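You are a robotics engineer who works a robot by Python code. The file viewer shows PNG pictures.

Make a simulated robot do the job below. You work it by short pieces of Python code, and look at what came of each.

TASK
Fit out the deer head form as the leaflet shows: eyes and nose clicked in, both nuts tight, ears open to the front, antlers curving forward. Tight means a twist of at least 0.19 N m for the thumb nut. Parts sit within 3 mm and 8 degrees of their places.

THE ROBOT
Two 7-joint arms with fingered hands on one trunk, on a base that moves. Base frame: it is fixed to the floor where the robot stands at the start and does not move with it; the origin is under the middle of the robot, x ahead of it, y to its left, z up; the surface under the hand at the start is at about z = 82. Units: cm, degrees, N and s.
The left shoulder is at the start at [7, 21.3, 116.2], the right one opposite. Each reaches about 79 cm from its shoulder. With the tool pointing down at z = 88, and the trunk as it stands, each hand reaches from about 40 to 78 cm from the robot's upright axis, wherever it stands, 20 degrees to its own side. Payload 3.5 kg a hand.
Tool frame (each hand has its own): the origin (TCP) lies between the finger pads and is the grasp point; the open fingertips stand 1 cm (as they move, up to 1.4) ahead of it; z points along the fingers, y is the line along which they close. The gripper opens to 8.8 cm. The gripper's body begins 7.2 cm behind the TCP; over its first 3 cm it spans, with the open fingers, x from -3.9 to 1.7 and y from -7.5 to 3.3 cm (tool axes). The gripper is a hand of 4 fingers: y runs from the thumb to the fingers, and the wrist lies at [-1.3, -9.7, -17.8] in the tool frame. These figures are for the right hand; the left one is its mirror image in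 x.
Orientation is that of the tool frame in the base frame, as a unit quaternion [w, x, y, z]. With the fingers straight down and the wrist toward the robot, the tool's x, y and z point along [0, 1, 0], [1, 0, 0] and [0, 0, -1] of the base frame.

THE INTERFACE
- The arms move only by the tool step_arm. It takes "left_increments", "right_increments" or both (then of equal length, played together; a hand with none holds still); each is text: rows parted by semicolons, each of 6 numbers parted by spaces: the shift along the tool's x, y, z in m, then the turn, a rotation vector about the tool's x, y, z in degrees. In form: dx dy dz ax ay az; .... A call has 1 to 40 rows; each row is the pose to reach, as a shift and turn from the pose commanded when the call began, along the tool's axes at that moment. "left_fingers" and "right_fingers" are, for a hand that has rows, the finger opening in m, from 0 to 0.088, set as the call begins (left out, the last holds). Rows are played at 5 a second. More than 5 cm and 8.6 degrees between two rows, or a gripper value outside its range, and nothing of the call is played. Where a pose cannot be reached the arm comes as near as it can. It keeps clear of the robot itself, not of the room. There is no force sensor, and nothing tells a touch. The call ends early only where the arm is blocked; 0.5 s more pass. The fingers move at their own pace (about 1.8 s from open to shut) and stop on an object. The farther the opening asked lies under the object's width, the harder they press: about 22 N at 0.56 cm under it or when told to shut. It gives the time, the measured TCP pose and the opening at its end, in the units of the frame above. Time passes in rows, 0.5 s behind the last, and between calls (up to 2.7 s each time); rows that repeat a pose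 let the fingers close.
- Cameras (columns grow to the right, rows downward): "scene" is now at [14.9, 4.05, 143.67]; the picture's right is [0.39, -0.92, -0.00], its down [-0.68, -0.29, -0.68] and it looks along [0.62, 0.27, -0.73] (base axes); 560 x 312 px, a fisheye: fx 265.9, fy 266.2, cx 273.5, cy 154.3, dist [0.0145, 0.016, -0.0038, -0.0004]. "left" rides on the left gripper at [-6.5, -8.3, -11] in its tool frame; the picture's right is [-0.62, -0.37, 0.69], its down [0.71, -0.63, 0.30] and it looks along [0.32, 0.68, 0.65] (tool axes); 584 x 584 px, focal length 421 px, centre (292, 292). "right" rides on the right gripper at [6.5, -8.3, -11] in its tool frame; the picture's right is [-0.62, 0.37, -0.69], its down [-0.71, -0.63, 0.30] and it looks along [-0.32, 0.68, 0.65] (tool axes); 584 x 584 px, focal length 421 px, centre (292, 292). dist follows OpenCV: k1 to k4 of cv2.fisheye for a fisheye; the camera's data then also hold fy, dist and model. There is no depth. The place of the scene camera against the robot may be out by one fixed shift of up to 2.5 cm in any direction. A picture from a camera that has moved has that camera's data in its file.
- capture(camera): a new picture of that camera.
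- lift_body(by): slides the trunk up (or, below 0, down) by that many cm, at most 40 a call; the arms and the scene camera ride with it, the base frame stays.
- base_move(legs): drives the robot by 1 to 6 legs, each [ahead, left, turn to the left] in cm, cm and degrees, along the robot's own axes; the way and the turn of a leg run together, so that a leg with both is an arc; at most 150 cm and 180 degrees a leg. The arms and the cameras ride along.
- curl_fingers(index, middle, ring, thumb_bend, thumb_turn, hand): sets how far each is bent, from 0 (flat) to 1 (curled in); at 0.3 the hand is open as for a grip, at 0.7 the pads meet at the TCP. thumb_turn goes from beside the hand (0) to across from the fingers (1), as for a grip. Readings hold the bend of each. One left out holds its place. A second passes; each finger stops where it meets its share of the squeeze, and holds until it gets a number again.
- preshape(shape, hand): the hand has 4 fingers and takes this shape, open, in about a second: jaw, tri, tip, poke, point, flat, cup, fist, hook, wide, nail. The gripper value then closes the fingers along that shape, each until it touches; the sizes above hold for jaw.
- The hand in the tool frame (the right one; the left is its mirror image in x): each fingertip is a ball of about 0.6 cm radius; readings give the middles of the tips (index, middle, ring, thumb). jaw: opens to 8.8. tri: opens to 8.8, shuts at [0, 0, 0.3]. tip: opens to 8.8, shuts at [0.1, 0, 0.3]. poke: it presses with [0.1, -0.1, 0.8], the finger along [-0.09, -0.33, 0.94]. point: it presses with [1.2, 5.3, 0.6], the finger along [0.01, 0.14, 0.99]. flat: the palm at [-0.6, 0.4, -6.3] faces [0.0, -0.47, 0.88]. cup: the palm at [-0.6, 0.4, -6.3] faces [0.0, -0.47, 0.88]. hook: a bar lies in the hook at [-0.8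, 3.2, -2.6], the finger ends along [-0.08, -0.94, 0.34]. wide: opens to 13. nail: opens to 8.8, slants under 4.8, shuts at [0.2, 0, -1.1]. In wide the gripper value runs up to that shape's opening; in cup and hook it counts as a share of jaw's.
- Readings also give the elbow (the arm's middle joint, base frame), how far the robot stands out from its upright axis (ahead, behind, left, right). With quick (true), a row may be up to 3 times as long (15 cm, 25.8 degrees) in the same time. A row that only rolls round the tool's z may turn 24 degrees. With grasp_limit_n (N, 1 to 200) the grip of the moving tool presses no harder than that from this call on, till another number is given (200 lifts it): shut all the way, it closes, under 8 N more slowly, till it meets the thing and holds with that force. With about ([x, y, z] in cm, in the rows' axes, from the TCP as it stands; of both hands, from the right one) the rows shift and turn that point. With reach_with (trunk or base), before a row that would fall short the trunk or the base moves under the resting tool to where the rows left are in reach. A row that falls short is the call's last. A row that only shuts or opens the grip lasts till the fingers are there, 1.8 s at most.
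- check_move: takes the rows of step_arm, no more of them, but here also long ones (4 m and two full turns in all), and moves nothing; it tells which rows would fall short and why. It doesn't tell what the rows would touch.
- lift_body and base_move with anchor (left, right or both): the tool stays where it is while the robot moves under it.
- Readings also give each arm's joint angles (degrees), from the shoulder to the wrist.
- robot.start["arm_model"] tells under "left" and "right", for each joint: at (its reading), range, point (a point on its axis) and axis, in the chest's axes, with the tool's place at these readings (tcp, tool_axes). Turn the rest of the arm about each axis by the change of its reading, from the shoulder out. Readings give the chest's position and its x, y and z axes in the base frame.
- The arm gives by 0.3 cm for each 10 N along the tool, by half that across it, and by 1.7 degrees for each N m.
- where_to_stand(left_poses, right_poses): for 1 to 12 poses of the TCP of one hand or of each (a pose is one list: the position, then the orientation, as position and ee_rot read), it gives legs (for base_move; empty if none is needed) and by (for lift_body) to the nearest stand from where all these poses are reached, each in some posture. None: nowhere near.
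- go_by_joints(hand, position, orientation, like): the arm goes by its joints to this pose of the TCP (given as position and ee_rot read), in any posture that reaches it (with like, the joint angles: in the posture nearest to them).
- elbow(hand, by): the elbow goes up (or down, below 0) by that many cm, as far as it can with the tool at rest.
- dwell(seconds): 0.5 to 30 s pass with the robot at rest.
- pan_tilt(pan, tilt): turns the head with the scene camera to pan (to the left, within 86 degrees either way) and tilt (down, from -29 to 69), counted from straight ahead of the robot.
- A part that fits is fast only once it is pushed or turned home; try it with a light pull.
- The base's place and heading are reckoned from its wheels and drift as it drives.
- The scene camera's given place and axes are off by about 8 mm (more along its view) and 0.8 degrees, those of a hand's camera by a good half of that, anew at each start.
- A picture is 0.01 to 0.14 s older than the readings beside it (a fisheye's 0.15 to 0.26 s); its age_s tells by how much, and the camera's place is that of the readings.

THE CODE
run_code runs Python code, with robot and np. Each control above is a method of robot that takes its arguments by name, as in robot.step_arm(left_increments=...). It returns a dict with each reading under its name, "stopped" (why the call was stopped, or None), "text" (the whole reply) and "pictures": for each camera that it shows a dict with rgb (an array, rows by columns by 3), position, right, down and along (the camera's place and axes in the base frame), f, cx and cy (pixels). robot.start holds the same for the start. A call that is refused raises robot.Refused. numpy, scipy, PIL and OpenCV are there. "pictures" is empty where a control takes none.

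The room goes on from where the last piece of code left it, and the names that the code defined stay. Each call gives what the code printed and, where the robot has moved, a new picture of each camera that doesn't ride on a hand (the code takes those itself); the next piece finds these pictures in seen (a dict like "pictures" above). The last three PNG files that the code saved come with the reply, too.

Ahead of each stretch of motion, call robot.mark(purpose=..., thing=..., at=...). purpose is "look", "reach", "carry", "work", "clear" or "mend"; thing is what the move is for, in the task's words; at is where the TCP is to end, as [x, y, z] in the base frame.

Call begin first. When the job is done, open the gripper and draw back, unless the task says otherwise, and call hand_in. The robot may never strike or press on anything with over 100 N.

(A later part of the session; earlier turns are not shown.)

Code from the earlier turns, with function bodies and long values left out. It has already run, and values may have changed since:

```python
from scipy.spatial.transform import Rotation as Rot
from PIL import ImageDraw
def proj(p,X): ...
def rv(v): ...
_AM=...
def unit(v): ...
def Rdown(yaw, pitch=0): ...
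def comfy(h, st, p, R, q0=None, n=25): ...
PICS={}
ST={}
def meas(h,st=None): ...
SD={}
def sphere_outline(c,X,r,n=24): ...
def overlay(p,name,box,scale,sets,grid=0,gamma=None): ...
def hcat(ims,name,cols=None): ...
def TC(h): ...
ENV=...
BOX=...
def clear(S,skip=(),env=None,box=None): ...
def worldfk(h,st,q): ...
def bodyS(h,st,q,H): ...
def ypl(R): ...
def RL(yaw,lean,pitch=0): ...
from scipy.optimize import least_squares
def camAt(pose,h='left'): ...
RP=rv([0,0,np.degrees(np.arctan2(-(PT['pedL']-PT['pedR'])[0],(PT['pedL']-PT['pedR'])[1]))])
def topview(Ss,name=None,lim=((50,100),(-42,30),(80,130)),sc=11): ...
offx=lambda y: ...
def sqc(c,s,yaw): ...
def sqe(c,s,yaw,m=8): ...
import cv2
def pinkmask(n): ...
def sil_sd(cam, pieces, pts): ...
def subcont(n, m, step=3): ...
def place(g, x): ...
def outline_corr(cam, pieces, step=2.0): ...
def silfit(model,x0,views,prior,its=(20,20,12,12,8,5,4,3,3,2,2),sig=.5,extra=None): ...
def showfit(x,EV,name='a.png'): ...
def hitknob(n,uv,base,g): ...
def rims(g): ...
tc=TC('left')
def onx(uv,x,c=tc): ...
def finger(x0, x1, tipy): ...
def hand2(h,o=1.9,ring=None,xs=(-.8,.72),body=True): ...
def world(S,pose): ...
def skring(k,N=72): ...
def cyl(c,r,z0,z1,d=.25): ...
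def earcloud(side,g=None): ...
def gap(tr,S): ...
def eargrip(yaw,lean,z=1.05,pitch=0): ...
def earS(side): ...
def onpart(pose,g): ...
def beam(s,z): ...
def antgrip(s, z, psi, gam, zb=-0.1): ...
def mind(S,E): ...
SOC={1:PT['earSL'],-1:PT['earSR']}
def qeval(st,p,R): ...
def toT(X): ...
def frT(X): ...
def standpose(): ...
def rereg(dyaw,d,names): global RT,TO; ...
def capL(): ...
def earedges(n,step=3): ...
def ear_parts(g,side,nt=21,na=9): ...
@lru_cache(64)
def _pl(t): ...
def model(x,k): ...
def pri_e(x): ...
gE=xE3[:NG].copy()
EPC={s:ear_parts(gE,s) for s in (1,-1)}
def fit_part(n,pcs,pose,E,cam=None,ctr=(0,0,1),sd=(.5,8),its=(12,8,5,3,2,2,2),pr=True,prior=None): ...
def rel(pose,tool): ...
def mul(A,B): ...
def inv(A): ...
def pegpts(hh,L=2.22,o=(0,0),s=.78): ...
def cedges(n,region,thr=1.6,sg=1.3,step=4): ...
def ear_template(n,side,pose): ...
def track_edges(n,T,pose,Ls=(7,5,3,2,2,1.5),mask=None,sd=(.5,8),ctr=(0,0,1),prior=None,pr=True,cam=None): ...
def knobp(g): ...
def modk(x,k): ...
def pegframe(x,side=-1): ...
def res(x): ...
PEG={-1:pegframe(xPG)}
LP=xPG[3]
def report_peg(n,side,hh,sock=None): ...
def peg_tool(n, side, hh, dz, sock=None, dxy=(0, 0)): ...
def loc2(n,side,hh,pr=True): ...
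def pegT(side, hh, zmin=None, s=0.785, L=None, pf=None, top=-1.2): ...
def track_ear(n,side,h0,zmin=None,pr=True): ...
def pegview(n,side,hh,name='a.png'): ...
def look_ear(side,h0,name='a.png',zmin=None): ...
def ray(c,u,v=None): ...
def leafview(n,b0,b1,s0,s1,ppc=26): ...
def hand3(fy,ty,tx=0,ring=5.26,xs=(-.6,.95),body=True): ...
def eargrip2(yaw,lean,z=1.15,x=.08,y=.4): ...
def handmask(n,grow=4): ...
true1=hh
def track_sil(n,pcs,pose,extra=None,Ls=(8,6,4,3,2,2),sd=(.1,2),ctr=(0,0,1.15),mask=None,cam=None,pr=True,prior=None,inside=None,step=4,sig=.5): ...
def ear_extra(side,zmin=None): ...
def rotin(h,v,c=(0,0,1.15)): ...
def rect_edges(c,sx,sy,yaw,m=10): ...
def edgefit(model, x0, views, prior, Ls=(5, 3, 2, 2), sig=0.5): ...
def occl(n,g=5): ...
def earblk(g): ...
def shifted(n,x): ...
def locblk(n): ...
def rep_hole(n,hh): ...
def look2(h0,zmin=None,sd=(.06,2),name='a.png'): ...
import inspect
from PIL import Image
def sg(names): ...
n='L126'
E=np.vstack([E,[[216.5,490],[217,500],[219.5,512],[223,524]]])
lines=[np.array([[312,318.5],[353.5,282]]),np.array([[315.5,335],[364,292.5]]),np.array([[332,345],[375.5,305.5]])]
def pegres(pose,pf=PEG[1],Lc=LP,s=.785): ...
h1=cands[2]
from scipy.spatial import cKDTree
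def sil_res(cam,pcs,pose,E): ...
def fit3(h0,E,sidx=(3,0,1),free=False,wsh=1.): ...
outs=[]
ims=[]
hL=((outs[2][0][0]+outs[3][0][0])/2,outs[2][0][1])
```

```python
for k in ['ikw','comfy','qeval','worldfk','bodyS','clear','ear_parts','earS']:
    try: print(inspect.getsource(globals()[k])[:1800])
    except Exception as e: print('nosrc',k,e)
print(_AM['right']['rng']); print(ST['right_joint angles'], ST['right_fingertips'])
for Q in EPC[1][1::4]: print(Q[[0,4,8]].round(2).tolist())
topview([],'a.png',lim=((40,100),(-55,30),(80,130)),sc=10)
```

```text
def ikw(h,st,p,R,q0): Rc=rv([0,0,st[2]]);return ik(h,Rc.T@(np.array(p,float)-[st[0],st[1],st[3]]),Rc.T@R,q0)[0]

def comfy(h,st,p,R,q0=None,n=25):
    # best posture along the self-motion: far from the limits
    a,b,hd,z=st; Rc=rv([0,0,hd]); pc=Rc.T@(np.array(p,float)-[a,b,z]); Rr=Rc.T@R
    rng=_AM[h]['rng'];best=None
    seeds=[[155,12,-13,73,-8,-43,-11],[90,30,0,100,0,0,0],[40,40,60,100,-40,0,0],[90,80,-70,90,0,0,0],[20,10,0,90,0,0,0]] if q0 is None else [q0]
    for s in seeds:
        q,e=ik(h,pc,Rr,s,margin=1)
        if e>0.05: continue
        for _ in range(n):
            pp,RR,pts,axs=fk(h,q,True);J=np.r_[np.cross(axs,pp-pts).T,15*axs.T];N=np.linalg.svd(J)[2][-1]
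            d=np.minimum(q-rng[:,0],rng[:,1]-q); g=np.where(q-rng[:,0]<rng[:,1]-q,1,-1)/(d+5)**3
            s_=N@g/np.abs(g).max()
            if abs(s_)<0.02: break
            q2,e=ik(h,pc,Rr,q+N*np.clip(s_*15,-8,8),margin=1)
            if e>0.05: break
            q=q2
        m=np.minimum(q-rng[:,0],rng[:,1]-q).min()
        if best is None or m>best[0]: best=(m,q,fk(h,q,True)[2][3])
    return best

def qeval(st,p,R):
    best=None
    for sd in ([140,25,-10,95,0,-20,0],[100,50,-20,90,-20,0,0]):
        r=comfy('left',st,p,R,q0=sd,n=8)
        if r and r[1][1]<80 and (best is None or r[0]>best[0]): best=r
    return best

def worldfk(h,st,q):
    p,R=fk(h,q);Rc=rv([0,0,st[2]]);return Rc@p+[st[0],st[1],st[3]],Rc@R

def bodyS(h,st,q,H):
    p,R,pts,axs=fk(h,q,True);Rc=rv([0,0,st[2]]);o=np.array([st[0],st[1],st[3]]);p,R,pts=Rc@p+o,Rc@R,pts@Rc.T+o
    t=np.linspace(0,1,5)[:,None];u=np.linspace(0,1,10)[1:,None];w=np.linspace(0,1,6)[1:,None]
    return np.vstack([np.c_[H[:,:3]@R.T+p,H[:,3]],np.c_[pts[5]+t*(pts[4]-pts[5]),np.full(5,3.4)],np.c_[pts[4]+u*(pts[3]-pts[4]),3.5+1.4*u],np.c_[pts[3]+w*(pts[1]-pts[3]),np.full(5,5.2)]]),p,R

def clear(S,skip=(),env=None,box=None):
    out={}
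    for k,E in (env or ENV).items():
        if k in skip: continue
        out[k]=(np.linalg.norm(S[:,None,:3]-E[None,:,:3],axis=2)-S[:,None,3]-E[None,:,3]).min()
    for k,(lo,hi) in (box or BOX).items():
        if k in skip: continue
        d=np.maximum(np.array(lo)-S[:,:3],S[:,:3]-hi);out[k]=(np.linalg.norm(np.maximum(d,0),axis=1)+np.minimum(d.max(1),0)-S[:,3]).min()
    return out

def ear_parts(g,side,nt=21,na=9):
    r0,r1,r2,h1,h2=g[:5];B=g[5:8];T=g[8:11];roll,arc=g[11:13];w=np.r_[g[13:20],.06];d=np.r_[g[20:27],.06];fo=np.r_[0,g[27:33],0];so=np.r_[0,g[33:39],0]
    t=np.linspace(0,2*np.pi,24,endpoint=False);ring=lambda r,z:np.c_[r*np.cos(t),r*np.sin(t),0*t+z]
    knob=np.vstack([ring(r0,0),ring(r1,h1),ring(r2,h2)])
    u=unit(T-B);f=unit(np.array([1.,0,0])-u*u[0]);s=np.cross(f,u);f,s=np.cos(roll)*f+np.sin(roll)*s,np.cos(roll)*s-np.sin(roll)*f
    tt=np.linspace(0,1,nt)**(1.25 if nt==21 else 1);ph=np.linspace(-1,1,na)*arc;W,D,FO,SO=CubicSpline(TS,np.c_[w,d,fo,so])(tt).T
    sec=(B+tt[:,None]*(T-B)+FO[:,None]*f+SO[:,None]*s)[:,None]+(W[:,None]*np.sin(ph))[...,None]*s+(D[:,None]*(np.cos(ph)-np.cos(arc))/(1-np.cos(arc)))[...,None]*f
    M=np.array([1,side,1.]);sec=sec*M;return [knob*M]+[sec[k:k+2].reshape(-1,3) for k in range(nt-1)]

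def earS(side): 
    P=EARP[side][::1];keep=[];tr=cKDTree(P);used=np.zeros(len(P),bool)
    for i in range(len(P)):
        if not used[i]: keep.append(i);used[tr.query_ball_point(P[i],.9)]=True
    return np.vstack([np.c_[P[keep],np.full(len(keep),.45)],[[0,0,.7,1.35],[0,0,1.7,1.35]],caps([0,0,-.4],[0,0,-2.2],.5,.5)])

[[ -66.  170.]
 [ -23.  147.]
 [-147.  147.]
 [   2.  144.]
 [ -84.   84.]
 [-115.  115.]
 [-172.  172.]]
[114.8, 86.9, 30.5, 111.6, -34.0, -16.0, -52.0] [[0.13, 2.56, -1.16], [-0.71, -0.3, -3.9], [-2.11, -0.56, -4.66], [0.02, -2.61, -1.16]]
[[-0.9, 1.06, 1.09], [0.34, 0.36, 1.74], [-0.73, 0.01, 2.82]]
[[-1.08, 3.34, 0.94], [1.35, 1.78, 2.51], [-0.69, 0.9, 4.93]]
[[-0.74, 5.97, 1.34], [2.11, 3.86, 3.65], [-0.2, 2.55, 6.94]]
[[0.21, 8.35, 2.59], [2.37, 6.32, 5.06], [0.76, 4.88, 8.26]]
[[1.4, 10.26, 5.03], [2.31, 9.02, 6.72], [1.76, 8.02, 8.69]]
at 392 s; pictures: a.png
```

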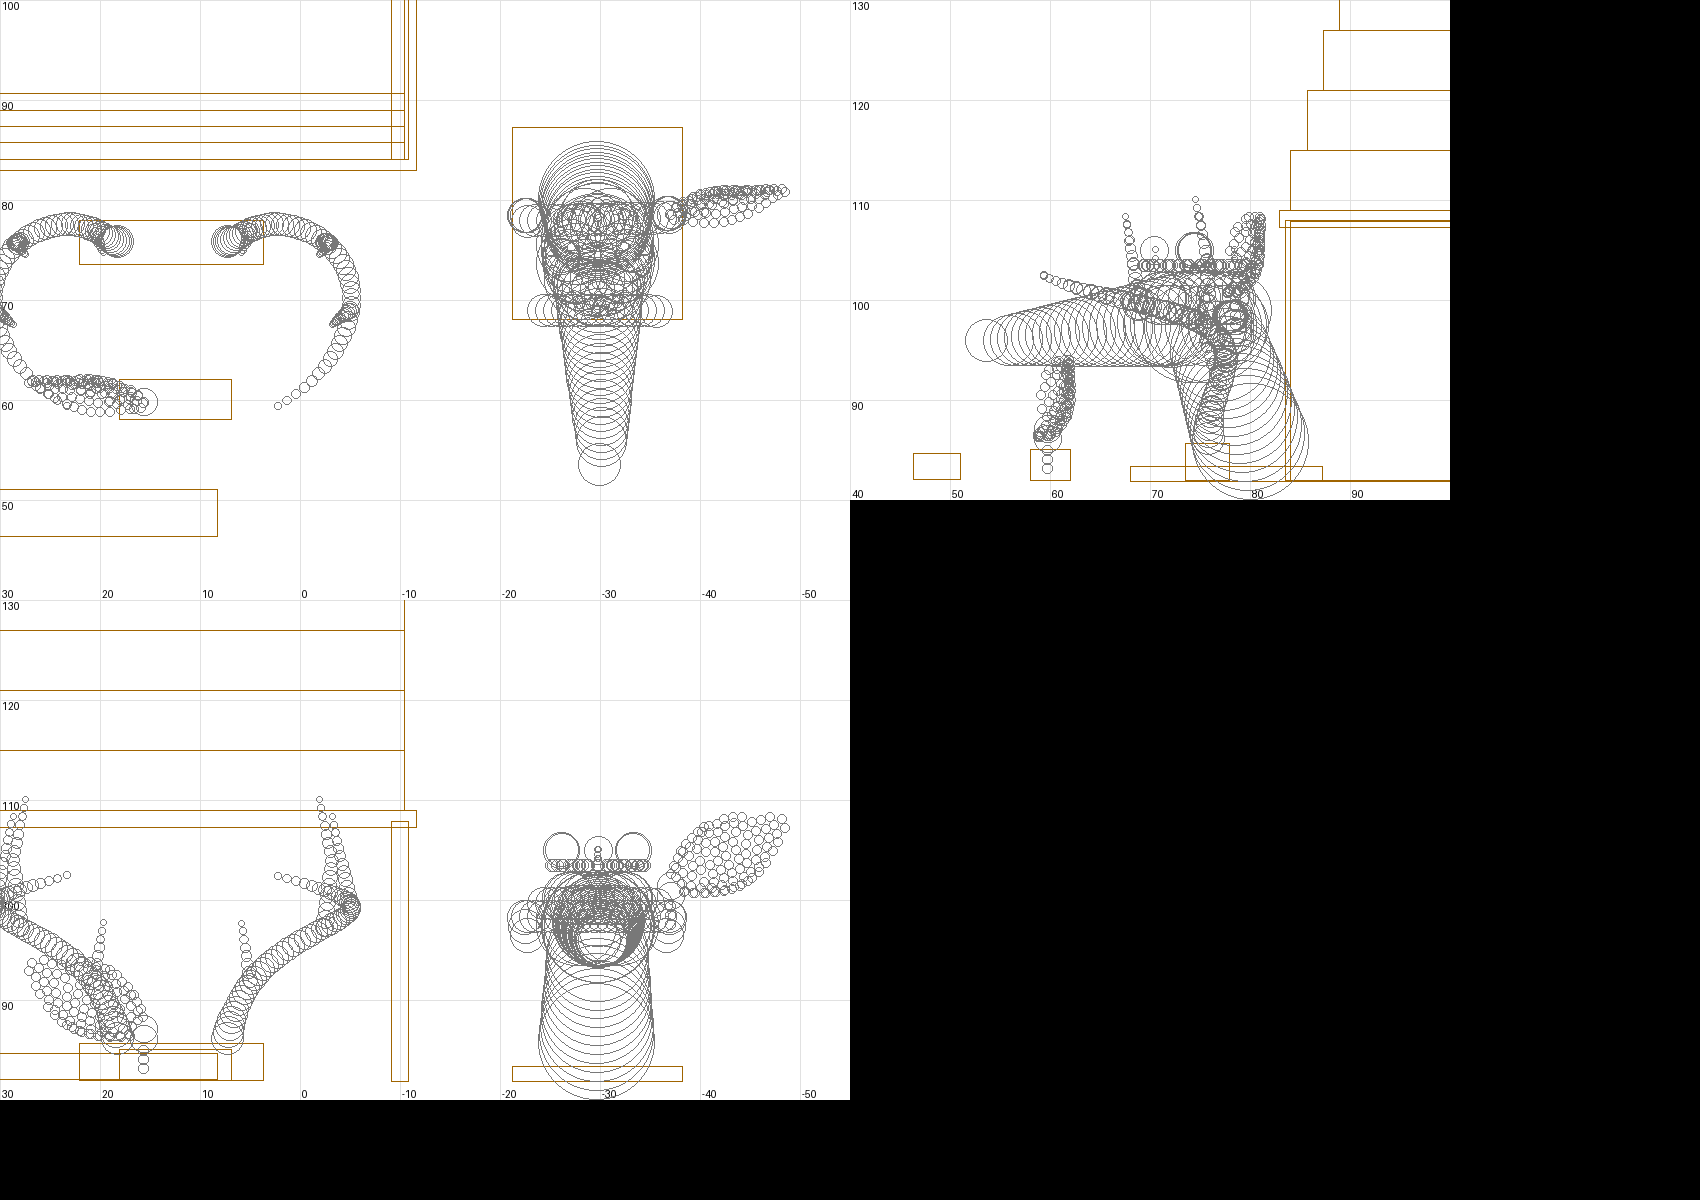

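```python
print(ST['stands out'],ST['trunk travel left (down, up)'],standpose(), ST['robot x, y, heading'])
print(SD if len(str(SD))<1500 else list(SD))
# rim lines of the left ear (ear frame)
secs=np.array([Q[:9] for Q in EPC[1][1:]]+[EPC[1][-1][9:]])
rimLo,rimUp=secs[:,0],secs[:,8]
uE=unit((gE[8:11]-gE[5:8]))
for k in range(6,18): print(k,rimLo[k].round(2),rimUp[k].round(2),'w %.2f'%np.linalg.norm(rimLo[k]-rimUp[k]),'t %.2f'%(((rimLo[k]+rimUp[k])/2-gE[5:8])@uE))
def rimgrip(h,top,t=7.3,al=0,be=0,ga=0,depth=1.2,xo=0):
    # tool pose in the ear's frame; top=1: fingers on the upper rim, -1: thumb on the upper rim
    tt=((rimLo+rimUp)/2-gE[5:8])@uE;f=lambda A,t:np.array([np.interp(t,tt,A[:,k]) for k in range(3)])
    lo,up=f(rimLo,t),f(rimUp,t);c=(lo+up)/2;y=unit(up-lo)*top;u=unit((f(rimLo,t+1)+f(rimUp,t+1)-f(rimLo,t-1)-f(rimUp,t-1)));z=np.cross(u,y);z=unit(z*np.sign(z[0]))
    R=np.c_[np.cross(y,z),y,z];sx=np.sign(R[:,0]@u)
    R=R@rv([0,0,ga])@rv([0,-al*sx,0])@rv([be*top,0,0])   # al>0: the hand comes from the tip's side
    return c-R@[xo,0,-depth],R
earAt=lambda dz:(SOC[1]+[0,0,.27+dz],RP@PEG[1][1].T)
envN={k:v for k,v in ENV.items() if k!='earL'}
HR=hand2('right',4.2);HRo=hand2('right',5.0)
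for top in (1,-1):
  for al in (-30,-15,0,15,30,45):
    s=''
    for be in (-20,0,20):
        g=rimgrip('right',top,al=al,be=be);m={}
        for dz in (0,3):
            T=onpart(earAt(dz),g);cl=clear(world(HRo,T),env=envN)
            for k in cl: m[k]=min(m.get(k,99),cl[k])
        k=sorted(m,key=m.get)[:2];s+=' | be %d: '%be+' '.join('%s %.1f'%(x,m[x]) for x in k)+' z'+str(T[1][:,2].round(1))
    print(top,al,s)
```

```text
[53.1, 26.5, 70.2, 56.9] [-78.3, 5.7] (1.5295120347363347, -30.37590857201656, -25.003928158748742, 121.97) [12.21, -27.91, -3.7]
{0: array([-0.91,  0.72,  0.04, -0.05, -0.06,  1.09]), 1: array([-0.9 ,  0.92,  0.03, -0.04, -0.  ,  1.76]), 2: array([-0.91,  1.39,  0.04, -0.04, -0.02,  1.9 ]), 3: array([-0.85,  1.53,  0.01, -0.08, -0.06,  2.26]), 4: array([-0.54,  1.11,  0.  , -0.01, -0.03,  1.49]), 5: array([-0.17,  0.3 ,  0.03,  0.02,  0.14,  0.73])}
6 [-1.    4.66  1.06] [-0.52  1.64  6.  ] w 5.81 t 2.99
7 [-0.89  5.32  1.18] [-0.38  2.07  6.49] w 6.25 t 3.62
8 [-0.74  5.97  1.34] [-0.2   2.55  6.94] w 6.59 t 4.28
9 [-0.55  6.6   1.55] [0.01 3.06 7.35] w 6.81 t 4.96
10 [-0.33  7.21  1.83] [0.24 3.62 7.71] w 6.91 t 5.66
11 [-0.07  7.8   2.17] [0.49 4.22 8.01] w 6.87 t 6.38
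12 [0.21 8.35 2.59] [0.76 4.88 8.26] w 6.66 t 7.11
13 [0.51 8.86 3.09] [1.03 5.59 8.44] w 6.30 t 7.86
14 [0.81 9.35 3.66] [1.29 6.35 8.57] w 5.77 t 8.62
15 [1.12 9.82 4.31] [1.54 7.16 8.65] w 5.10 t 9.40
16 [ 1.4  10.26  5.03] [1.76 8.02 8.69] w 4.30 t 10.19
17 [ 1.66 10.68  5.82] [1.94 8.92 8.7 ] w 3.38 t 10.99
1 -30  | be -20: antR -2.1 shelf 2.2 z[ 1.  -0.   0.3] | be 0: antR 0.9 top 3.2 z[1.  0.2 0. ] | be 20: form 2.7 top 2.8 z[ 0.9  0.4 -0.3]
1 -15  | be -20: antR -1.5 shelf 2.9 z[ 1.  -0.2  0.2] | be 0: antR -1.4 shelf 3.9 z[ 1.  -0.  -0.1] | be 20: antR 2.0 top 3.9 z[ 0.9  0.2 -0.4]
1 0  | be -20: antR -1.1 shelf 3.7 z[ 0.9 -0.4  0. ] | be 0: antR -0.4 shelf 4.2 z[ 0.9 -0.2 -0.3] | be 20: antR 0.0 shelf 5.1 z[ 0.8 -0.  -0.5]
1 15  | be -20: antR -2.6 shelf 4.2 z[ 0.8 -0.6 -0.1] | be 0: antR -0.8 shelf 4.6 z[ 0.8 -0.4 -0.4] | be 20: antR 0.8 shelf 5.1 z[ 0.7 -0.2 -0.7]
1 30  | be -20: antR -2.2 shelf 3.5 z[ 0.6 -0.8 -0.2] | be 0: antR -1.9 shelf 4.5 z[ 0.6 -0.6 -0.5] | be 20: antR -1.0 shelf 4.9 z[ 0.6 -0.4 -0.7]
1 45  | be -20: antR -1.5 shelf 2.3 z[ 0.4 -0.9 -0.2] | be 0: antR -1.0 shelf 1.4 z[ 0.4 -0.7 -0.5] | be 20: antR 0.2 shelf 2.0 z[ 0.3 -0.5 -0.8]
-1 -30  | be -20: plate 1.0 top 1.4 z[ 1.  -0.   0.3] | be 0: top 1.3 plate 2.3 z[1.  0.2 0. ] | be 20: top 3.5 plate 3.6 z[ 0.9  0.4 -0.3]
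-1 -15  | be -20: shelf 2.3 legR 2.8 z[ 1.  -0.2  0.2] | be 0: shelf 3.5 top 3.9 z[ 1.  -0.  -0.1] | be 20: top 4.3 plate 4.4 z[ 0.9  0.2 -0.4]
-1 0  | be -20: shelf 3.0 legR 3.3 z[ 0.9 -0.4  0. ] | be 0: shelf 3.7 legR 4.0 z[ 0.9 -0.2 -0.3] | be 20: shelf 4.6 legR 5.4 z[ 0.8 -0.  -0.5]
-1 15  | be -20: shelf 3.0 legR 3.9 z[ 0.8 -0.6 -0.1] | be 0: shelf 3.4 legR 4.2 z[ 0.8 -0.4 -0.4] | be 20: shelf 3.8 legR 5.1 z[ 0.7 -0.2 -0.7]
-1 30  | be -20: shelf 2.5 legR 3.9 z[ 0.6 -0.8 -0.2] | be 0: shelf 2.8 legR 4.1 z[ 0.6 -0.6 -0.5] | be 20: shelf 3.0 legR 4.4 z[ 0.6 -0.4 -0.7]
-1 45  | be -20: shelf 2.1 antR 3.1 z[ 0.4 -0.9 -0.2] | be 0: shelf 2.3 legR 3.6 z[ 0.4 -0.7 -0.5] | be 20: shelf 2.4 legR 3.8 z[ 0.3 -0.5 -0.8]
at 392 s; pictures: none, as the robot has not moved
```

```python
import time
def best_q(h,st,T,seeds=None,H=None,env=None):
    out=[]
    for sd in seeds or ([130,25,-10,90,0,-20,0],[100,40,0,90,0,0,120],[100,40,0,90,0,0,-120],[60,30,20,100,0,0,120],[60,30,20,100,0,0,-120]):
        r=comfy(h,st,T[0],T[1],q0=sd,n=10)
        if r: out.append(r)
    return sorted(out,key=lambda r:-r[0])
t0=time.time()
for top,al,be in ((-1,0,0),(-1,0,20),(-1,-15,10),(-1,20,15),(1,-25,15)):
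    g=rimgrip('right',top,t=6,al=al,be=be);T=onpart(earAt(1),g);print(top,al,be,T[0].round(1))
    for s_ in ((1.5,-30,0),(1.5,-30,20),(1.5,-30,40),(8,-15,0),(8,-15,20),(8,0,0),(8,0,-20)):
        r=best_q('right',(*s_,122.),T)
        if r:
            S,_,_=bodyS('right',(*s_,122.),r[0][1],HRo);cl=clear(S,env=envN);k=min(cl,key=cl.get)
            print('   ',s_,'margin %.0f'%r[0][0],r[0][1].round(),k,round(cl[k],1))
        else: print('   ',s_,None)
print(time.time()-t0)
```

```text
-1 0 0 [ 79.5 -17.3 105.6]
    (1.5, -30, 0) None
    (1.5, -30, 20) margin 20 [ 84.  -0. 127.  22.  39.  45. 124.] legR 5.0
    (1.5, -30, 40) margin 35 [ 124.   12.    2.   74.   19.   -4. -129.] legR 5.0
    (8, -15, 0) margin 27 [ 81.   4. 116.  52.  56.  41. 145.] legR 5.0
    (8, -15, 20) margin 33 [ 130.   10.   13.   91.   18.    6. -139.] legR 5.0
    (8, 0, 0) margin 24 [ 124.    1.    8.   77.   -2.   -3. -146.] legR 5.0
    (8, 0, -20) margin 7 [ 96. -16.  69.  24.  40. -11. 157.] legR 5.0
-1 0 20 [ 79.4 -17.1 105.3]
    (1.5, -30, 0) None
    (1.5, -30, 20) None
    (1.5, -30, 40) margin 40 [ 124.   17.   -7.   66.   -7.  -24. -127.] shelf 5.5
    (8, -15, 0) margin 16 [ 99.  -6.  77.  24.  58. -19. 156.] shelf 5.5
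    (8, -15, 20) margin 34 [ 131.   11.    0.   81.   -9.  -19. -138.] shelf 5.5
    (8, 0, 0) margin 27 [ 118.    4.    0.   58.  -24.  -32. -139.] shelf 5.5
    (8, 0, -20) None
-1 -15 10 [ 79.5 -16.9 105.6]
    (1.5, -30, 0) None
    (1.5, -30, 20) margin 33 [ 88.  11. 103.  35.  48.  16. 139.] top 4.0
    (1.5, -30, 40) margin 35 [ 127.   12.  -14.   80.  -11.    1. -135.] top 4.0
    (8, -15, 0) margin 29 [ 87.  13. 100.  59.  50.  14. 143.] top 4.0
    (8, -15, 20) margin 27 [ 131.    4.  -10.   92.  -20.    6. -145.] top 4.0
    (8, 0, 0) margin 31 [ 92.  34.  90.  68.  45.  -0. 141.] top 4.0
    (8, 0, -20) margin 12 [ 96. -11.  60.  25.  26. -32. 153.] top 4.0
-1 20 15 [ 79.2 -17.4 105.2]
    (1.5, -30, 0) None
    (1.5, -30, 20) None
    (1.5, -30, 40) margin 35 [ 117.   12.   -5.   51.    6.  -40. -112.] shelf 4.4
    (8, -15, 0) margin 5 [ 105.  -18.   12.   27.   11.  -52. -126.] shelf 4.4
    (8, -15, 20) margin 32 [ 127.    9.   13.   72.   17.  -29. -129.] shelf 4.4
    (8, 0, 0) margin 23 [ 117.    0.   10.   52.    3.  -41. -134.] shelf 4.4
    (8, 0, -20) None
1 -25 15 [ 79.5 -16.7 105.7]
    (1.5, -30, 0) None
    (1.5, -30, 20) margin 25 [ 78.   2.  50.  36. -19.  71. -30.] top 2.3
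    (1.5, -30, 40) margin 27 [ 86.  33.  36.  66. -52.  88. -51.] form 1.2
    (8, -15, 0) margin 25 [ 77.   2.  48.  54. -55.  67. -60.] form 1.2
    (8, -15, 20) margin 19 [101.  23.  32.  89.  18.  96.  17.] top 2.3
    (8, 0, 0) margin 32 [100.   9.  12.  76. -28.  80.  -5.] top 2.3
    (8, 0, -20) margin 15 [ 69.  -8.  61.  30. -44.  34. -51.] top 2.3
7.64167046546936
at 392 s; pictures: none, as the robot has not moved
```

```python
ESL=earS(1)
HLc=hand3(1.7,.95,.39,5.26,xs=(-.46,1.02))
HLe=np.vstack([HLc,world(ESL,hL)])
HRj=hand2('right',5.0,ring=5.0,xs=(-.5,.9))
gR=rimgrip('right',-1,t=5.8,al=0,be=0,depth=.5,xo=-.6)
print('grip',gR)
# gravity direction for the hanging ear in the left tool frame
com=np.array([.7,3.8,3.3]);cT=hL[0]+hL[1]@com;print('com in tool',cT, np.degrees(np.arctan2(cT[0]-.3,cT[2])))
now=meas('left');print(now[0],ypl(now[1]),'gravity in tool',now[1].T@[0,0,-1])
TR=mul(hL,gR);print('right in left tool',TR)
print('hand-hand',mind(world(HRj,TR),HLc))
for al in (-15,0,15,30):
    g=rimgrip('right',-1,t=5.8,al=al,be=0,depth=.5,xo=-.6);T=mul(hL,g);print(al,round(mind(world(HRj,T),HLc),2),round(mind(world(HRj,T),hand3(4,4,0,5.26)),2),round(mind(world(HRj,g),ESL[:-0 or None]),2))
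```

```text
grip (array([0.27, 4.92, 4.43]), array([[-0.34, -0.08,  0.94],
       [-0.82,  0.52, -0.25],
       [-0.47, -0.85, -0.24]]))
com in tool [ 2.93 -0.31  1.93] 53.76275461081075
[59.83 16.17 89.31] [-20.82   0.05 -12.5 ] gravity in tool [-0.22 -0.    0.98]
right in left tool (array([ 4.24, -1.09,  2.54]), array([[-0.72, -0.68, -0.15],
       [-0.09, -0.12,  0.99],
       [-0.69,  0.73,  0.03]]))
hand-hand 4.244434124225473
-15 1.1 1.1 0.18
0 4.24 3.57 0.2
15 4.23 4.19 0.23
30 4.25 4.37 0.23
at 392 s; pictures: none, as the robot has not moved
```

```python
qL0=np.array(ST['left_joint angles']);qR0=np.array(ST['right_joint angles'])
Tfin=onpart(earAt(1),gR)
def marg(h,q): r=_AM[h]['rng'];return np.minimum(q-r[:,0],r[:,1]-q).min()
res=[];t0=time.time()
stands=[(1.5,-30.4,25),(5,-25,20),(8,-20,10),(8,-20,25),(8,-10,0),(8,-10,15),(10,-15,0),(10,-5,-10)]
for s_ in stands:
    st_=(*s_,122.)
    rf=comfy('right',st_,*Tfin,q0=[88,15,95,50,45,15,135],n=12)
    if not rf: print(s_,'final none');continue
    Sf=bodyS('right',st_,rf[1],HRj)[0];cf=min(clear(Sf,env=envN).values())
    print(s_,'final',round(rf[0]),rf[1].round(),round(cf,1))
    for P in ((52,10,101),(52,0,101),(54,-6,104)):
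        for yaw in (-20,10,40):
            for lean in (0,25,50):
                TL=(np.array(P,float),RL(yaw,lean));rl=comfy('left',st_,*TL,q0=qL0,n=6)
                if not rl or rl[0]<12: continue
                T=mul(TL,TR);rr=comfy('right',st_,*T,q0=[90,35,60,90,0,0,60],n=6)
                if not rr or rr[0]<12: continue
                SL=bodyS('left',st_,rl[1],HLe)[0];SR=bodyS('right',st_,rr[1],HRj)[0]
                cl=min(min(clear(SL,env=envN).values()),min(clear(SR,env=envN).values()));aa=mind(SR,bodyS('left',st_,rl[1],HLc)[0])
                res.append((min(rl[0],rr[0],rf[0]),cl,aa,s_,P,yaw,lean,rl[1].round(),rr[1].round()))
print(time.time()-t0,len(res))
for r in sorted([r for r in res if r[1]>3 and r[2]>3],key=lambda r:-r[0])[:30]: print('%.0f %.1f %.1f'%r[:3],*r[3:])
```

```text
(1.5, -30.4, 25) final 27 [ 82.  14. 120.  42.  52.  47. 144.] 4.9
(5, -25, 20) final 20 [ 76.  19. 125.  61.  62.  53. 152.] 4.9
(8, -20, 10) final 20 [ 75.  13. 124.  65.  64.  52. 152.] 4.9
(8, -20, 25) final 4 [ 68.  34. 135.  83.  80.  56. 168.] 4.9
(8, -10, 0) final 24 [ 80.  15. 115.  65.  60.  39. 148.] 4.9
(8, -10, 15) final 11 [ 73.  38. 124.  85.  70.  44. 161.] 4.9
(10, -15, 0) final 22 [ 77.   9. 120.  65.  62.  47. 150.] 4.9
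(10, -5, -10) final 27 [ 83.  10. 110.  62.  57.  32. 145.] 4.9
16.141469955444336 0
at 392 s; pictures: none, as the robot has not moved
```

```python
print(qL0, worldfk('left',standpose(),qL0)[0], worldfk('right',standpose(),qR0)[0], meas('right')[0])
st_=(1.5,-30.4,25,122.)
for P in ((52,10,101),(54,-6,104)):
    for yaw in (-20,10,40,70):
        for lean in (0,25,50):
            TL=(np.array(P,float),RL(yaw,lean));rl=comfy('left',st_,*TL,n=6);T=mul(TL,TR);rr=best_q('right',st_,T)
            print(P,yaw,lean,(round(rl[0]),rl[1].round()) if rl else None,'|',T[1][:,2].round(1),(round(rr[0][0]),rr[0][1].round()) if rr else None)
```

```text
[128.5  56.9 -51.5  79.4 -42.8   1.9 -53.3] [59.68 16.21 89.47] [ 34.43 -76.3  109.03] [ 34.6  -76.42 108.84]
(52, 10, 101) -20 0 (50, array([115.,  27.,  42.,  74.,  19., -23., -69.])) | [ 0.9 -0.5 -0. ] None
(52, 10, 101) -20 25 (46, array([103.,  24.,  40.,  48.,   1., -56., -50.])) | [ 0.9 -0.5  0. ] None
(52, 10, 101) -20 50 None | [ 0.9 -0.4  0.1] None
(52, 10, 101) 10 0 (48, array([116.,  25.,  46.,  83.,  34.,  -1., -42.])) | [ 1.  0. -0.] None
(52, 10, 101) 10 25 (58, array([111.,  35.,  47.,  77.,  16., -19., -38.])) | [1. 0. 0.] None
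(52, 10, 101) 10 50 (63, array([ 96.,  40.,  57.,  66.,   1., -36., -29.])) | [1.  0.1 0.1] None
(52, 10, 101) 40 0 (35, array([119.,  12.,  41.,  81.,  48.,   2.,  -6.])) | [ 0.9  0.5 -0. ] None
(52, 10, 101) 40 25 (52, array([113.,  34.,  51.,  91.,  32.,  11., -10.])) | [0.9 0.5 0. ] None
(52, 10, 101) 40 50 (51, array([114.,  38.,  31.,  93.,  -9.,   9.,  -2.])) | [0.8 0.5 0.1] None
(52, 10, 101) 70 0 (19, array([115.,  -4.,  36.,  65.,  63., -11.,  21.])) | [ 0.5  0.9 -0. ] (9, array([ 81., -14.,  76.,  67.,  42.,  61.,  92.]))
(52, 10, 101) 70 25 (35, array([122.,  12.,  36.,  92.,  45.,  14.,  40.])) | [0.5 0.9 0. ] (7, array([ 76., -16.,  62.,  61.,  15.,  74.,  61.]))
(52, 10, 101) 70 50 (41, array([ 97.,  43.,  68., 103.,  32.,  47.,  15.])) | [0.4 0.9 0.1] (2, array([ 58., -21.,  48.,  32., -44.,  66.,   0.]))
(54, -6, 104) -20 0 (38, array([116.,  15.,  57.,  83.,  32., -10., -56.])) | [ 0.9 -0.5 -0. ] None
(54, -6, 104) -20 25 (41, array([110.,  18.,  52.,  71.,  14., -34., -46.])) | [ 0.9 -0.5  0. ] None
(54, -6, 104) -20 50 (41, array([ 96.,  18.,  57.,  53.,  -0., -56., -31.])) | [ 0.9 -0.4  0.1] None
(54, -6, 104) 10 0 (30, array([119.,   7.,  57.,  86.,  47.,   3., -23.])) | [ 1.  0. -0.] None
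(54, -6, 104) 10 25 (46, array([112.,  23.,  60.,  90.,  29.,  -1., -24.])) | [1. 0. 0.] None
(54, -6, 104) 10 50 (56, array([102.,  33.,  59.,  88.,   6., -11., -20.])) | [1.  0.1 0.1] None
(54, -6, 104) 40 0 (16, array([120.,  -7.,  54.,  76.,  63.,  -2.,   8.])) | [ 0.9  0.5 -0. ] None
(54, -6, 104) 40 25 (36, array([117.,  13.,  58.,  96.,  46.,  17.,  16.])) | [0.9 0.5 0. ] None
(54, -6, 104) 40 50 (39, array([100.,  33.,  68., 105.,  22.,  31.,   1.])) | [0.8 0.5 0.1] None
(54, -6, 104) 70 0 None | [ 0.5  0.9 -0. ] (18, array([103.,   2.,  59., 109.,  66.,  60., 140.]))
(54, -6, 104) 70 25 (17, array([121.,  -6.,  54.,  87.,  66.,   9.,  55.])) | [0.5 0.9 0. ] (26, array([ 89.,  12.,  51., 106.,   0.,  89.,  57.]))
(54, -6, 104) 70 50 (24, array([119.,   1.,  51., 104.,  57.,  39.,  75.])) | [0.4 0.9 0.1] (24, array([ 21.,   9., 117.,  90., -60.,  15., -79.]))
at 392 s; pictures: none, as the robot has not moved
```

```python
res=[];t0=time.time()
stands=[(1.5,-30.4,25),(5,-18,10),(8,-10,0),(10,-5,-10),(5,-5,0),(8,3,-15)]
for s_ in stands:
    st_=(*s_,122.)
    rf=comfy('right',st_,*Tfin,q0=[88,15,95,50,45,15,135],n=12)
    if not rf: print(s_,'final none');continue
    print(s_,'final',round(rf[0]),rf[1].round())
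    for P in ((53,2,103),(55,-6,104),(55,-14,106)):
        for yaw in (10,35,60):
            for lean in (10,30,50):
              for pitch in (0,-20):
                TL=(np.array(P,float),Rdown(yaw,pitch)@rv([0,-lean,0]))
                T=mul(TL,TR);rr=comfy('right',st_,*T,q0=[90,20,60,90,20,40,70],n=6)
                if not rr or rr[0]<15: continue
                rl=comfy('left',st_,*TL,q0=[112,25,50,85,20,0,-10],n=6)
                if not rl or rl[0]<15: continue
                SL=bodyS('left',st_,rl[1],HLe)[0];SR=bodyS('right',st_,rr[1],HRj)[0]
                cl=min(min(clear(SL,env=envN).values()),min(clear(SR,env=envN).values()));aa=mind(SR,bodyS('left',st_,rl[1],HLc)[0])
                res.append((min(rl[0],rr[0]),cl,aa,s_,P,yaw,lean,pitch,rl[1].round(),rr[1].round()))
print(time.time()-t0,len(res))
for r in sorted([r for r in res if r[1]>3 and r[2]>3],key=lambda r:-r[0])[:40]: print('%.0f %.1f %.1f'%r[:3],*r[3:])
```

```text
(1.5, -30.4, 25) final 27 [ 82.  14. 120.  42.  52.  47. 144.]
(5, -18, 10) final 25 [ 79.  15. 119.  58.  58.  44. 147.]
(8, -10, 0) final 24 [ 80.  15. 115.  65.  60.  39. 148.]
(10, -5, -10) final 27 [ 83.  10. 110.  62.  57.  32. 145.]
(5, -5, 0) final 28 [ 84.  19. 108.  57.  54.  28. 144.]
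(8, 3, -15) final 30 [ 89.   7.  99.  47.  50.  14. 139.]
15.677841901779175 11
21 3.2 4.3 (5, -5, 0) (53, 2, 103) 60 30 -20 [133.  10.  48. 121.  54.   7.  87.] [ 70.  18.  81. 123.  37.  94.  41.]
19 4.0 4.2 (1.5, -30.4, 25) (53, 2, 103) 60 50 -20 [111.  34.  57. 101.  32.  18.  33.] [75. -1. 76. 83. 44. 96. 48.]
17 3.2 4.3 (1.5, -30.4, 25) (53, 2, 103) 60 30 -20 [120.  19.  48.  88.  41.  -4.  32.] [64. -2. 99. 82. 51. 98. 49.]
17 4.2 4.2 (5, -5, 0) (55, -6, 104) 60 50 -20 [128.  -5.  54. 116.  63.  22. 113.] [112.  -6.  19. 126.   8.  94.  69.]
17 3.7 4.2 (1.5, -30.4, 25) (53, 2, 103) 60 30 0 [120.  15.  49.  98.  47.  21.  36.] [75. -6. 70. 76. 30. 93. 68.]
17 3.4 4.2 (1.5, -30.4, 25) (55, -6, 104) 60 30 0 [120.   2.  54.  93.  56.  18.  46.] [78.  9. 69. 96. 31. 98. 69.]
15 3.7 4.2 (5, -18, 10) (53, 2, 103) 60 30 0 [134.   5.  40. 123.  58.  21.  78.] [ 78.  -5.  61.  99.  23. 100.  66.]
at 392 s; pictures: none, as the robot has not moved
```

```python
def render(cam,items,size=584,sc=1):
    # items: (spheres, colour) or (list of convex point sets, colour); painter's order
    L=[]
    for S,col in items:
        if isinstance(S,list):
            for Q in S:
                dq=(Q-cam['position'])@cam['along']
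                if dq.min()>.5: L.append((np.linalg.norm(Q.mean(0)-cam['position']),cv2.convexHull(proj(cam,Q).astype('float32'))[:,0],col))
        else:
            for s in S:
                if (s[:3]-cam['position'])@cam['along']>s[3]+.3: L.append((np.linalg.norm(s[:3]-cam['position'])-.3*s[3],sphere_outline(cam,s[:3],s[3],14),col))
    im=Image.new('RGB',(size*sc,size*sc),'white');d=ImageDraw.Draw(im)
    for _,P,col in sorted(L,key=lambda x:-x[0]):
        P=np.clip(P,-3000,3000)*sc
        if len(P)>2: d.polygon([tuple(x) for x in P],fill=col,outline=tuple(int(c*.8) for c in col))
    return im
tcR=TC('right');print(tcR)
def earitems(pose):
    W=lambda Q:Q@pose[1].T+pose[0];hp=mul(pose,PEG[1])
    shell=[W(Q[[j,j+1,j+9,j+10]]) for Q in EPC[1][1:] for j in range(8)]
    return [([W(EPC[1][0])]+shell,(240,140,130)),([np.vstack([sqc([0,0,z],.785,0),sqc([0,0,z-.5],.785,0)])@hp[1].T+hp[0] for z in (0,-.5,-1,-1.5,-1.95)],(90,90,200))]
def sockitems(s=1): return [([sqc(SOC[s]+[0,0,.3],1.88,1.1)],(200,200,60)),([sqc(SOC[s]+[0,0,.6],.83,1.1)],(0,0,0))]
formS=ENV['form'][np.linalg.norm(ENV['form'][:,:3]-SOC[1],axis=1)>2.5]
ims=[]
for top,al,be,ga in ((-1,0,0,0),(-1,15,0,0),(-1,30,0,0),(-1,15,-12,0),(-1,15,15,0),(1,-25,15,0)):
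    g=rimgrip('right',top,t=5.8,al=al,be=be,depth=.5,xo=-.6);T=onpart(earAt(3),g);cam=camAt(T,'right')
    H=hand2('right',4.1,ring=4.0,xs=(-.5,.9),body=False)
    im=render(cam,[(formS,(230,215,150)),(ENV['plate'],(200,170,150)),(ENV['top'],(180,150,120)),(world(H,T),(110,130,120))]+earitems(earAt(3))+sockitems())
    uv=proj(cam,SOC[1]);d=ImageDraw.Draw(im);d.ellipse([uv[0]-5,uv[1]-5,uv[0]+5,uv[1]+5],outline='red');d.text((5,5),str((top,al,be,cam['position'].round(1))),fill='black');ims.append(im)
hcat(ims,'a.png',3)
```

```text
{'position': array([  6.99,  -9.06, -11.46]), 'right': array([-0.63,  0.36, -0.69]), 'down': array([-0.7 , -0.64,  0.31]), 'along': array([-0.33,  0.68,  0.66]), 'f': 421.3, 'cx': 292.0, 'cy': 292.0}
at 392 s; pictures: a.png
```

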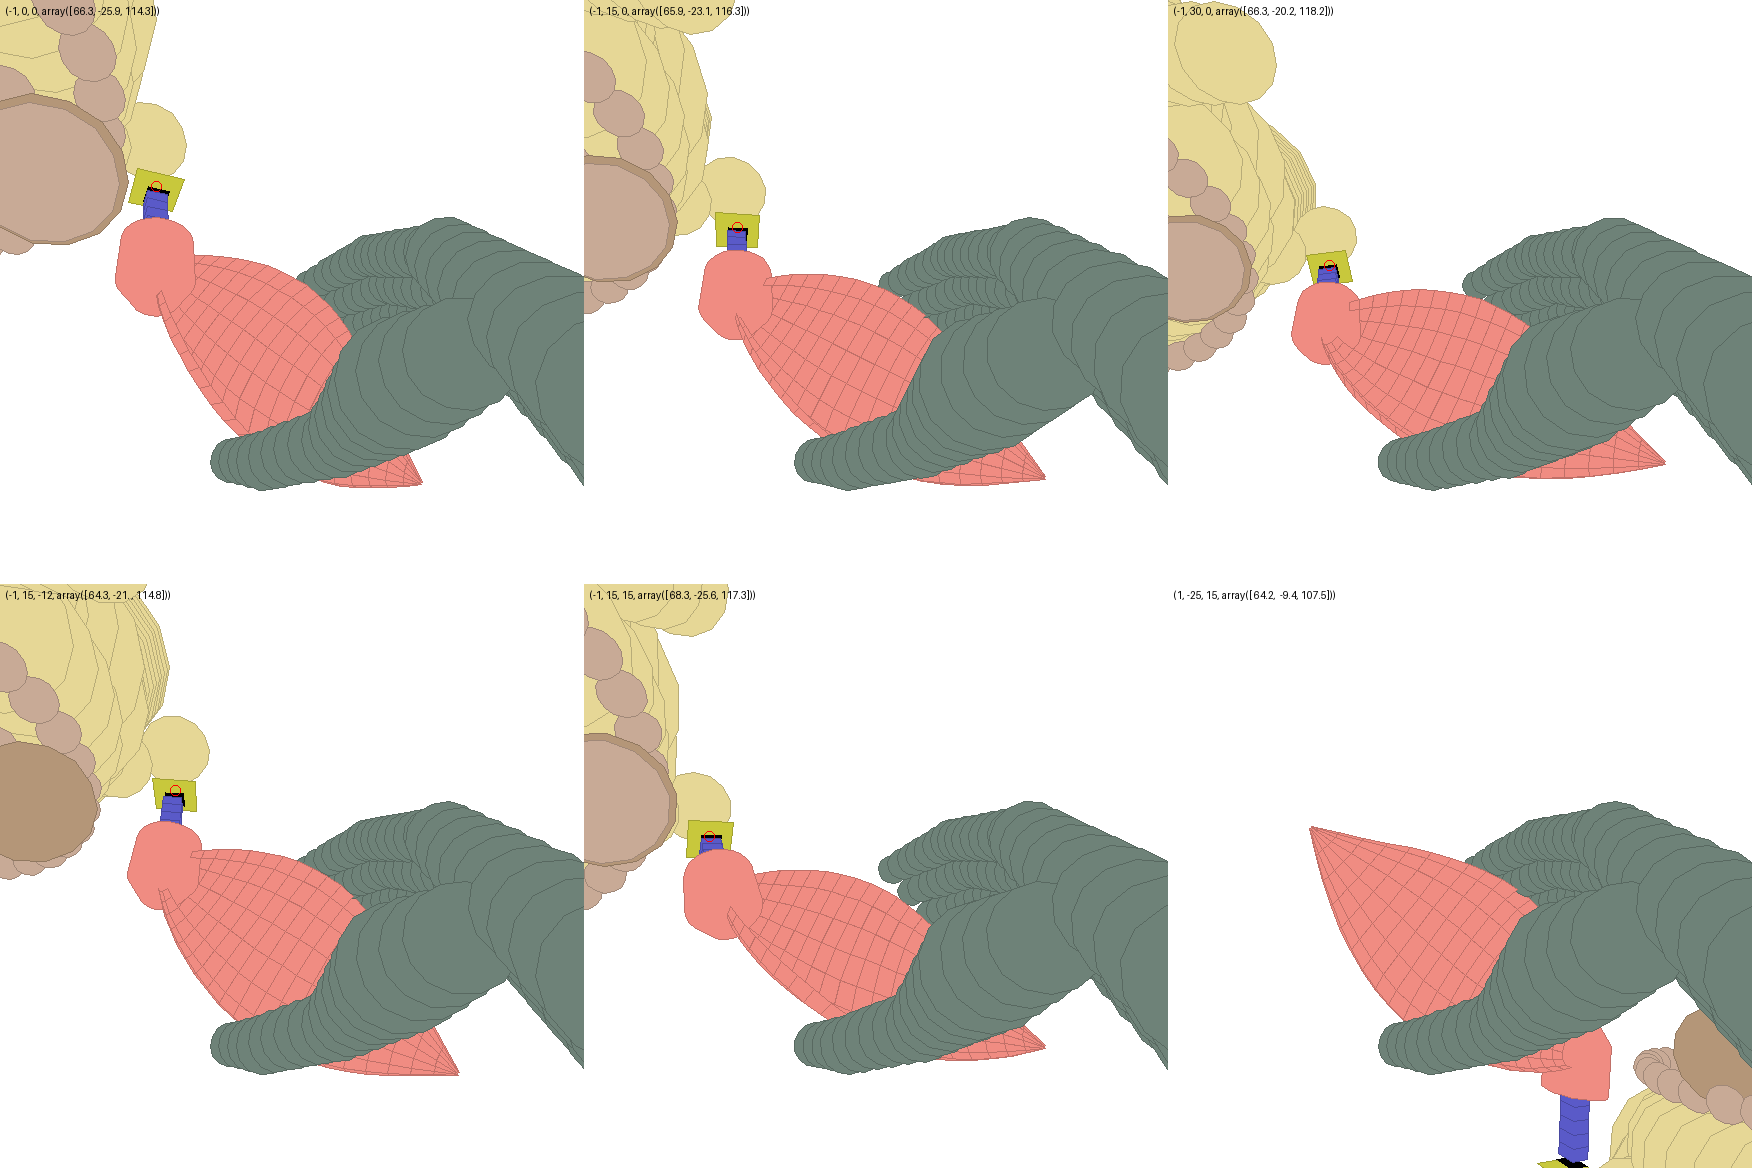

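```python
res=[];t0=time.time()
gR=rimgrip('right',-1,t=5.8,al=5,be=0,depth=.5,xo=-.6);TR=mul(hL,gR);Tfin=onpart(earAt(1),gR)
stands=[(1.5,-30.4,25),(0,-18,10),(3,-8,0),(5,0,-15)]
for s_ in stands:
    st_=(*s_,122.)
    rf=comfy('right',st_,*Tfin,q0=[88,15,95,50,45,15,135],n=12)
    if not rf: print(s_,'final none');continue
    print(s_,'final',round(rf[0]),rf[1].round())
    for P in ((54,10,103),(53,2,104),(56,-7,106)):
        for yaw in (65,85,105):
            for lean in (15,35,55,75):
              for pitch in (0,-25,-45):
                TL=(np.array(P,float),Rdown(yaw,0)@rv([0,-lean,0]));TL=(TL[0],rv(-pitch*-1*np.array([-np.sin(np.radians(yaw)),np.cos(np.radians(yaw)),0])*-1)@TL[1])
                T=mul(TL,TR);rr=comfy('right',st_,*T,q0=[90,20,60,90,20,40,70],n=6)
                if not rr or rr[0]<18: continue
                rl=comfy('left',st_,*TL,q0=[112,25,50,85,20,0,20],n=6)
                if not rl or rl[0]<18: continue
                SL=bodyS('left',st_,rl[1],HLe)[0];SR=bodyS('right',st_,rr[1],HRj)[0]
                cl=min(min(clear(SL,env=envN).values()),min(clear(SR,env=envN).values()));aa=mind(SR,bodyS('left',st_,rl[1],HLc)[0])
                res.append((min(rl[0],rr[0]),cl,aa,s_,P,yaw,lean,pitch,T[1][:,2].round(1),rl[1].round(),rr[1].round()))
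print(time.time()-t0,len(res))
for r in sorted([r for r in res if r[1]>2.5 and r[2]>3],key=lambda r:-r[0])[:40]: print('%.0f %.1f %.1f'%r[:3],*r[3:])
```

```text
(1.5, -30.4, 25) final 26 [ 84.   9. 121.  32.  52.  48. 143.]
(0, -18, 10) final 17 [ 85.  -1. 130.  19.  43.  42. 119.]
(3, -8, 0) final 28 [ 87.   5. 110.  34.  54.  28. 139.]
(5, 0, -15) final none
17.223578929901123 105
40 3.1 4.3 (1.5, -30.4, 25) (53, 2, 104) 105 35 -45 [-0.1  0.8 -0.6] [122.  18.  49.  92.  44.  -5.  89.] [101.  22.  62. 103.  23.  41.  19.]
39 3.3 4.3 (1.5, -30.4, 25) (53, 2, 104) 85 55 -45 [ 0.2  0.8 -0.6] [115.  30.  55. 102.  37.  15.  77.] [ 98.  17.  59. 105.  17.  62.  13.]
38 3.4 4.3 (0, -18, 10) (53, 2, 104) 105 15 -45 [-0.   0.8 -0.6] [128.  19.  43.  94.  44. -23.  91.] [109.  16.  64. 106.  39.  29.  42.]
36 4.0 4.3 (1.5, -30.4, 25) (53, 2, 104) 85 35 -25 [ 0.2  0.9 -0.3] [124.  13.  46.  92.  46.  -0.  67.] [ 91.  13.  61. 102.  15.  71.  37.]
35 3.1 4.3 (0, -18, 10) (53, 2, 104) 105 35 -45 [-0.1  0.8 -0.6] [128.  18.  46. 107.  49.   1. 113.] [104.  24.  56. 106.   9.  31.   7.]
35 3.7 4.3 (0, -18, 10) (53, 2, 104) 85 35 -45 [ 0.2  0.8 -0.6] [126.  28.  48. 106.  43.  -1.  85.] [100.  13.  68. 109.  46.  54.  44.]
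33 4.0 4.3 (0, -18, 10) (53, 2, 104) 85 35 -25 [ 0.2  0.9 -0.3] [131.  11.  42. 106.  51.   2.  92.] [ 95.  15.  49. 109. -16.  61.  14.]
33 3.4 4.3 (1.5, -30.4, 25) (53, 2, 104) 105 15 -45 [-0.   0.8 -0.6] [121.  11.  41.  74.  41. -34.  71.] [110.  10.  62. 100.  48.  30.  60.]
32 4.1 4.3 (1.5, -30.4, 25) (53, 2, 104) 65 75 -45 [ 0.4  0.8 -0.5] [104.  42.  60. 106.  18.  23.  57.] [ 96.   9.  59. 102.  32.  78.  20.]
31 3.3 4.3 (3, -8, 0) (54, 10, 103) 105 15 -25 [-0.   0.9 -0.3] [136.  10.  33. 104.  53. -24. 102.] [ 94.  17.  64. 104.  10.  28.  26.]
31 5.4 4.3 (3, -8, 0) (54, 10, 103) 85 15 -25 [ 0.3  0.9 -0.3] [136.  16.  33. 107.  50. -17.  81.] [ 88.   8.  76. 107.  37.  56.  52.]
31 6.1 4.3 (1.5, -30.4, 25) (56, -7, 106) 85 75 -45 [ 0.1  0.8 -0.5] [109.  11.  64. 102.  53.  40. 111.] [109.  30.  27. 109. -40.  42. -31.]
30 3.3 4.3 (0, -18, 10) (54, 10, 103) 105 15 -25 [-0.   0.9 -0.3] [128.   7.  30.  84.  51. -28.  82.] [93. 11. 67. 92. 16. 30. 33.]
30 6.4 4.3 (0, -18, 10) (56, -7, 106) 85 55 -45 [ 0.2  0.8 -0.6] [123.   9.  55. 105.  52.  17. 117.] [113.  30.  34. 114. -20.  41. -10.]
29 5.5 4.3 (0, -18, 10) (56, -7, 106) 65 75 -45 [ 0.4  0.8 -0.5] [110.  22.  63. 112.  47.  42. 101.] [116.  10.  14. 115. -45.  63. -16.]
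28 2.9 4.3 (0, -18, 10) (53, 2, 104) 85 15 -25 [ 0.3  0.9 -0.3] [130.   5.  39.  90.  51. -24.  71.] [ 93.  14.  73. 110.  44.  56.  64.]
28 6.0 4.3 (0, -18, 10) (56, -7, 106) 105 15 -45 [-0.   0.8 -0.6] [125.   5.  50.  82.  49. -28.  96.] [117.  31.  54. 113.  29.  21.  33.]
28 5.9 4.3 (1.5, -30.4, 25) (56, -7, 106) 85 35 -45 [ 0.2  0.8 -0.6] [119.  11.  56.  83.  43. -13.  73.] [117.  15.  52. 116.  53.  49.  70.]
28 6.5 4.3 (1.5, -30.4, 25) (56, -7, 106) 105 35 -45 [-0.1  0.8 -0.6] [121.   5.  56.  85.  50.  -8.  97.] [115.  35.  45. 114.  10.  35.  16.]
28 5.3 4.3 (0, -18, 10) (56, -7, 106) 85 15 -45 [ 0.3  0.7 -0.6] [123.   6.  48.  78.  45. -33.  74.] [122.  14.  54. 116.  50.  31.  75.]
28 3.3 4.3 (0, -18, 10) (53, 2, 104) 85 55 -45 [ 0.2  0.8 -0.6] [122.  27.  51. 116.  48.  25. 106.] [101.  20.  50. 109.  -8.  52.  -7.]
28 3.8 4.3 (0, -18, 10) (53, 2, 104) 65 35 -25 [ 0.5  0.8 -0.3] [128.  23.  45. 107.  45.   6.  64.] [ 77.   9.  79. 104.  35.  87.  41.]
28 5.5 4.3 (1.5, -30.4, 25) (56, -7, 106) 65 75 -45 [ 0.4  0.8 -0.5] [104.  27.  66. 104.  29.  30.  70.] [114.  15.  37. 116.  22.  76.  30.]
27 4.3 4.3 (0, -18, 10) (56, -7, 106) 65 35 -25 [ 0.5  0.8 -0.3] [126.   7.  52.  95.  50.  -1.  71.] [ 88.  25.  70. 117.  33.  81.  46.]
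27 6.4 4.3 (1.5, -30.4, 25) (56, -7, 106) 85 55 -45 [ 0.2  0.8 -0.6] [116.  14.  60.  97.  44.  14.  90.] [115.  26.  36. 117.  -2.  58.  11.]
27 3.4 4.3 (3, -8, 0) (53, 2, 104) 105 15 -45 [-0.   0.8 -0.6] [132.  22.  47. 111.  48. -15. 110.] [114.  21.  57. 117.  28.  27.  35.]
27 6.5 4.3 (0, -18, 10) (56, -7, 106) 105 35 -45 [-0.1  0.8 -0.6] [126.   4.  53.  94.  54.  -6. 118.] [113.  37.  46. 110.   2.  20.   1.]
26 4.0 4.3 (3, -8, 0) (53, 2, 104) 85 35 -25 [ 0.2  0.9 -0.3] [136.   5.  44. 117.  56.   0. 115.] [ 97.  19.  39. 118. -36.  54.  -3.]
26 6.0 4.3 (3, -8, 0) (56, -7, 106) 105 15 -45 [-0.   0.8 -0.6] [129.   6.  53.  94.  50. -23. 114.] [121.  36.  49. 118.  21.  16.  22.]
26 3.5 4.3 (0, -18, 10) (54, 10, 103) 85 35 -25 [ 0.2  0.9 -0.3] [130.  22.  36. 104.  47.   5.  79.] [90.  3. 57. 92.  0. 58. 25.]
25 3.2 4.3 (1.5, -30.4, 25) (53, 2, 104) 105 35 -25 [-0.1  1.  -0.3] [124.   2.  44.  88.  55.  -5.  91.] [ 89.  25.  57. 100. -15.  41.   3.]
25 5.9 4.3 (0, -18, 10) (56, -7, 106) 85 35 -45 [ 0.2  0.8 -0.6] [124.  12.  54.  95.  46.  -6.  93.] [114.  28.  51. 119.  26.  47.  33.]
25 5.4 4.3 (0, -18, 10) (56, -7, 106) 65 55 -45 [ 0.4  0.7 -0.6] [117.  23.  59. 106.  40.  15.  83.] [106.  22.  57. 119.  41.  69.  40.]
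25 2.8 4.3 (3, -8, 0) (53, 2, 104) 85 15 -45 [ 0.3  0.7 -0.6] [131.  25.  46. 108.  45. -18.  86.] [118.   3.  61. 119.  55.  35.  81.]
24 3.1 4.3 (3, -8, 0) (53, 2, 104) 105 35 -45 [-0.1  0.8 -0.6] [133.  14.  48. 120.  54.   3. 136.] [109.  26.  47. 114.  -2.  26.  -0.]
24 5.4 4.3 (0, -18, 10) (54, 10, 103) 85 15 -25 [ 0.3  0.9 -0.3] [129.  12.  31.  87.  47. -23.  62.] [87.  1. 78. 91. 42. 54. 55.]
24 3.5 4.3 (3, -8, 0) (53, 2, 104) 105 15 -25 [-0.   0.9 -0.3] [134.   1.  42. 100.  56. -29. 109.] [104.  29.  52. 116.   1.  25.  24.]
24 6.5 4.3 (1.5, -30.4, 25) (56, -7, 106) 105 55 -45 [-0.1  0.8 -0.6] [119.   1.  58.  93.  57.  14. 120.] [108.  39.  39. 107. -18.  25. -17.]
23 2.8 4.3 (0, -18, 10) (54, 10, 103) 85 35 -45 [ 0.2  0.8 -0.6] [125.  37.  43. 100.  40.  -5.  71.] [94.  0. 73. 91. 46. 51. 37.]
23 2.8 4.3 (3, -8, 0) (54, 10, 103) 85 35 -45 [ 0.2  0.8 -0.6] [129.  42.  46. 121.  50.   8.  91.] [ 95.   7.  72. 107.  40.  54.  32.]
at 392 s; pictures: none, as the robot has not moved
```

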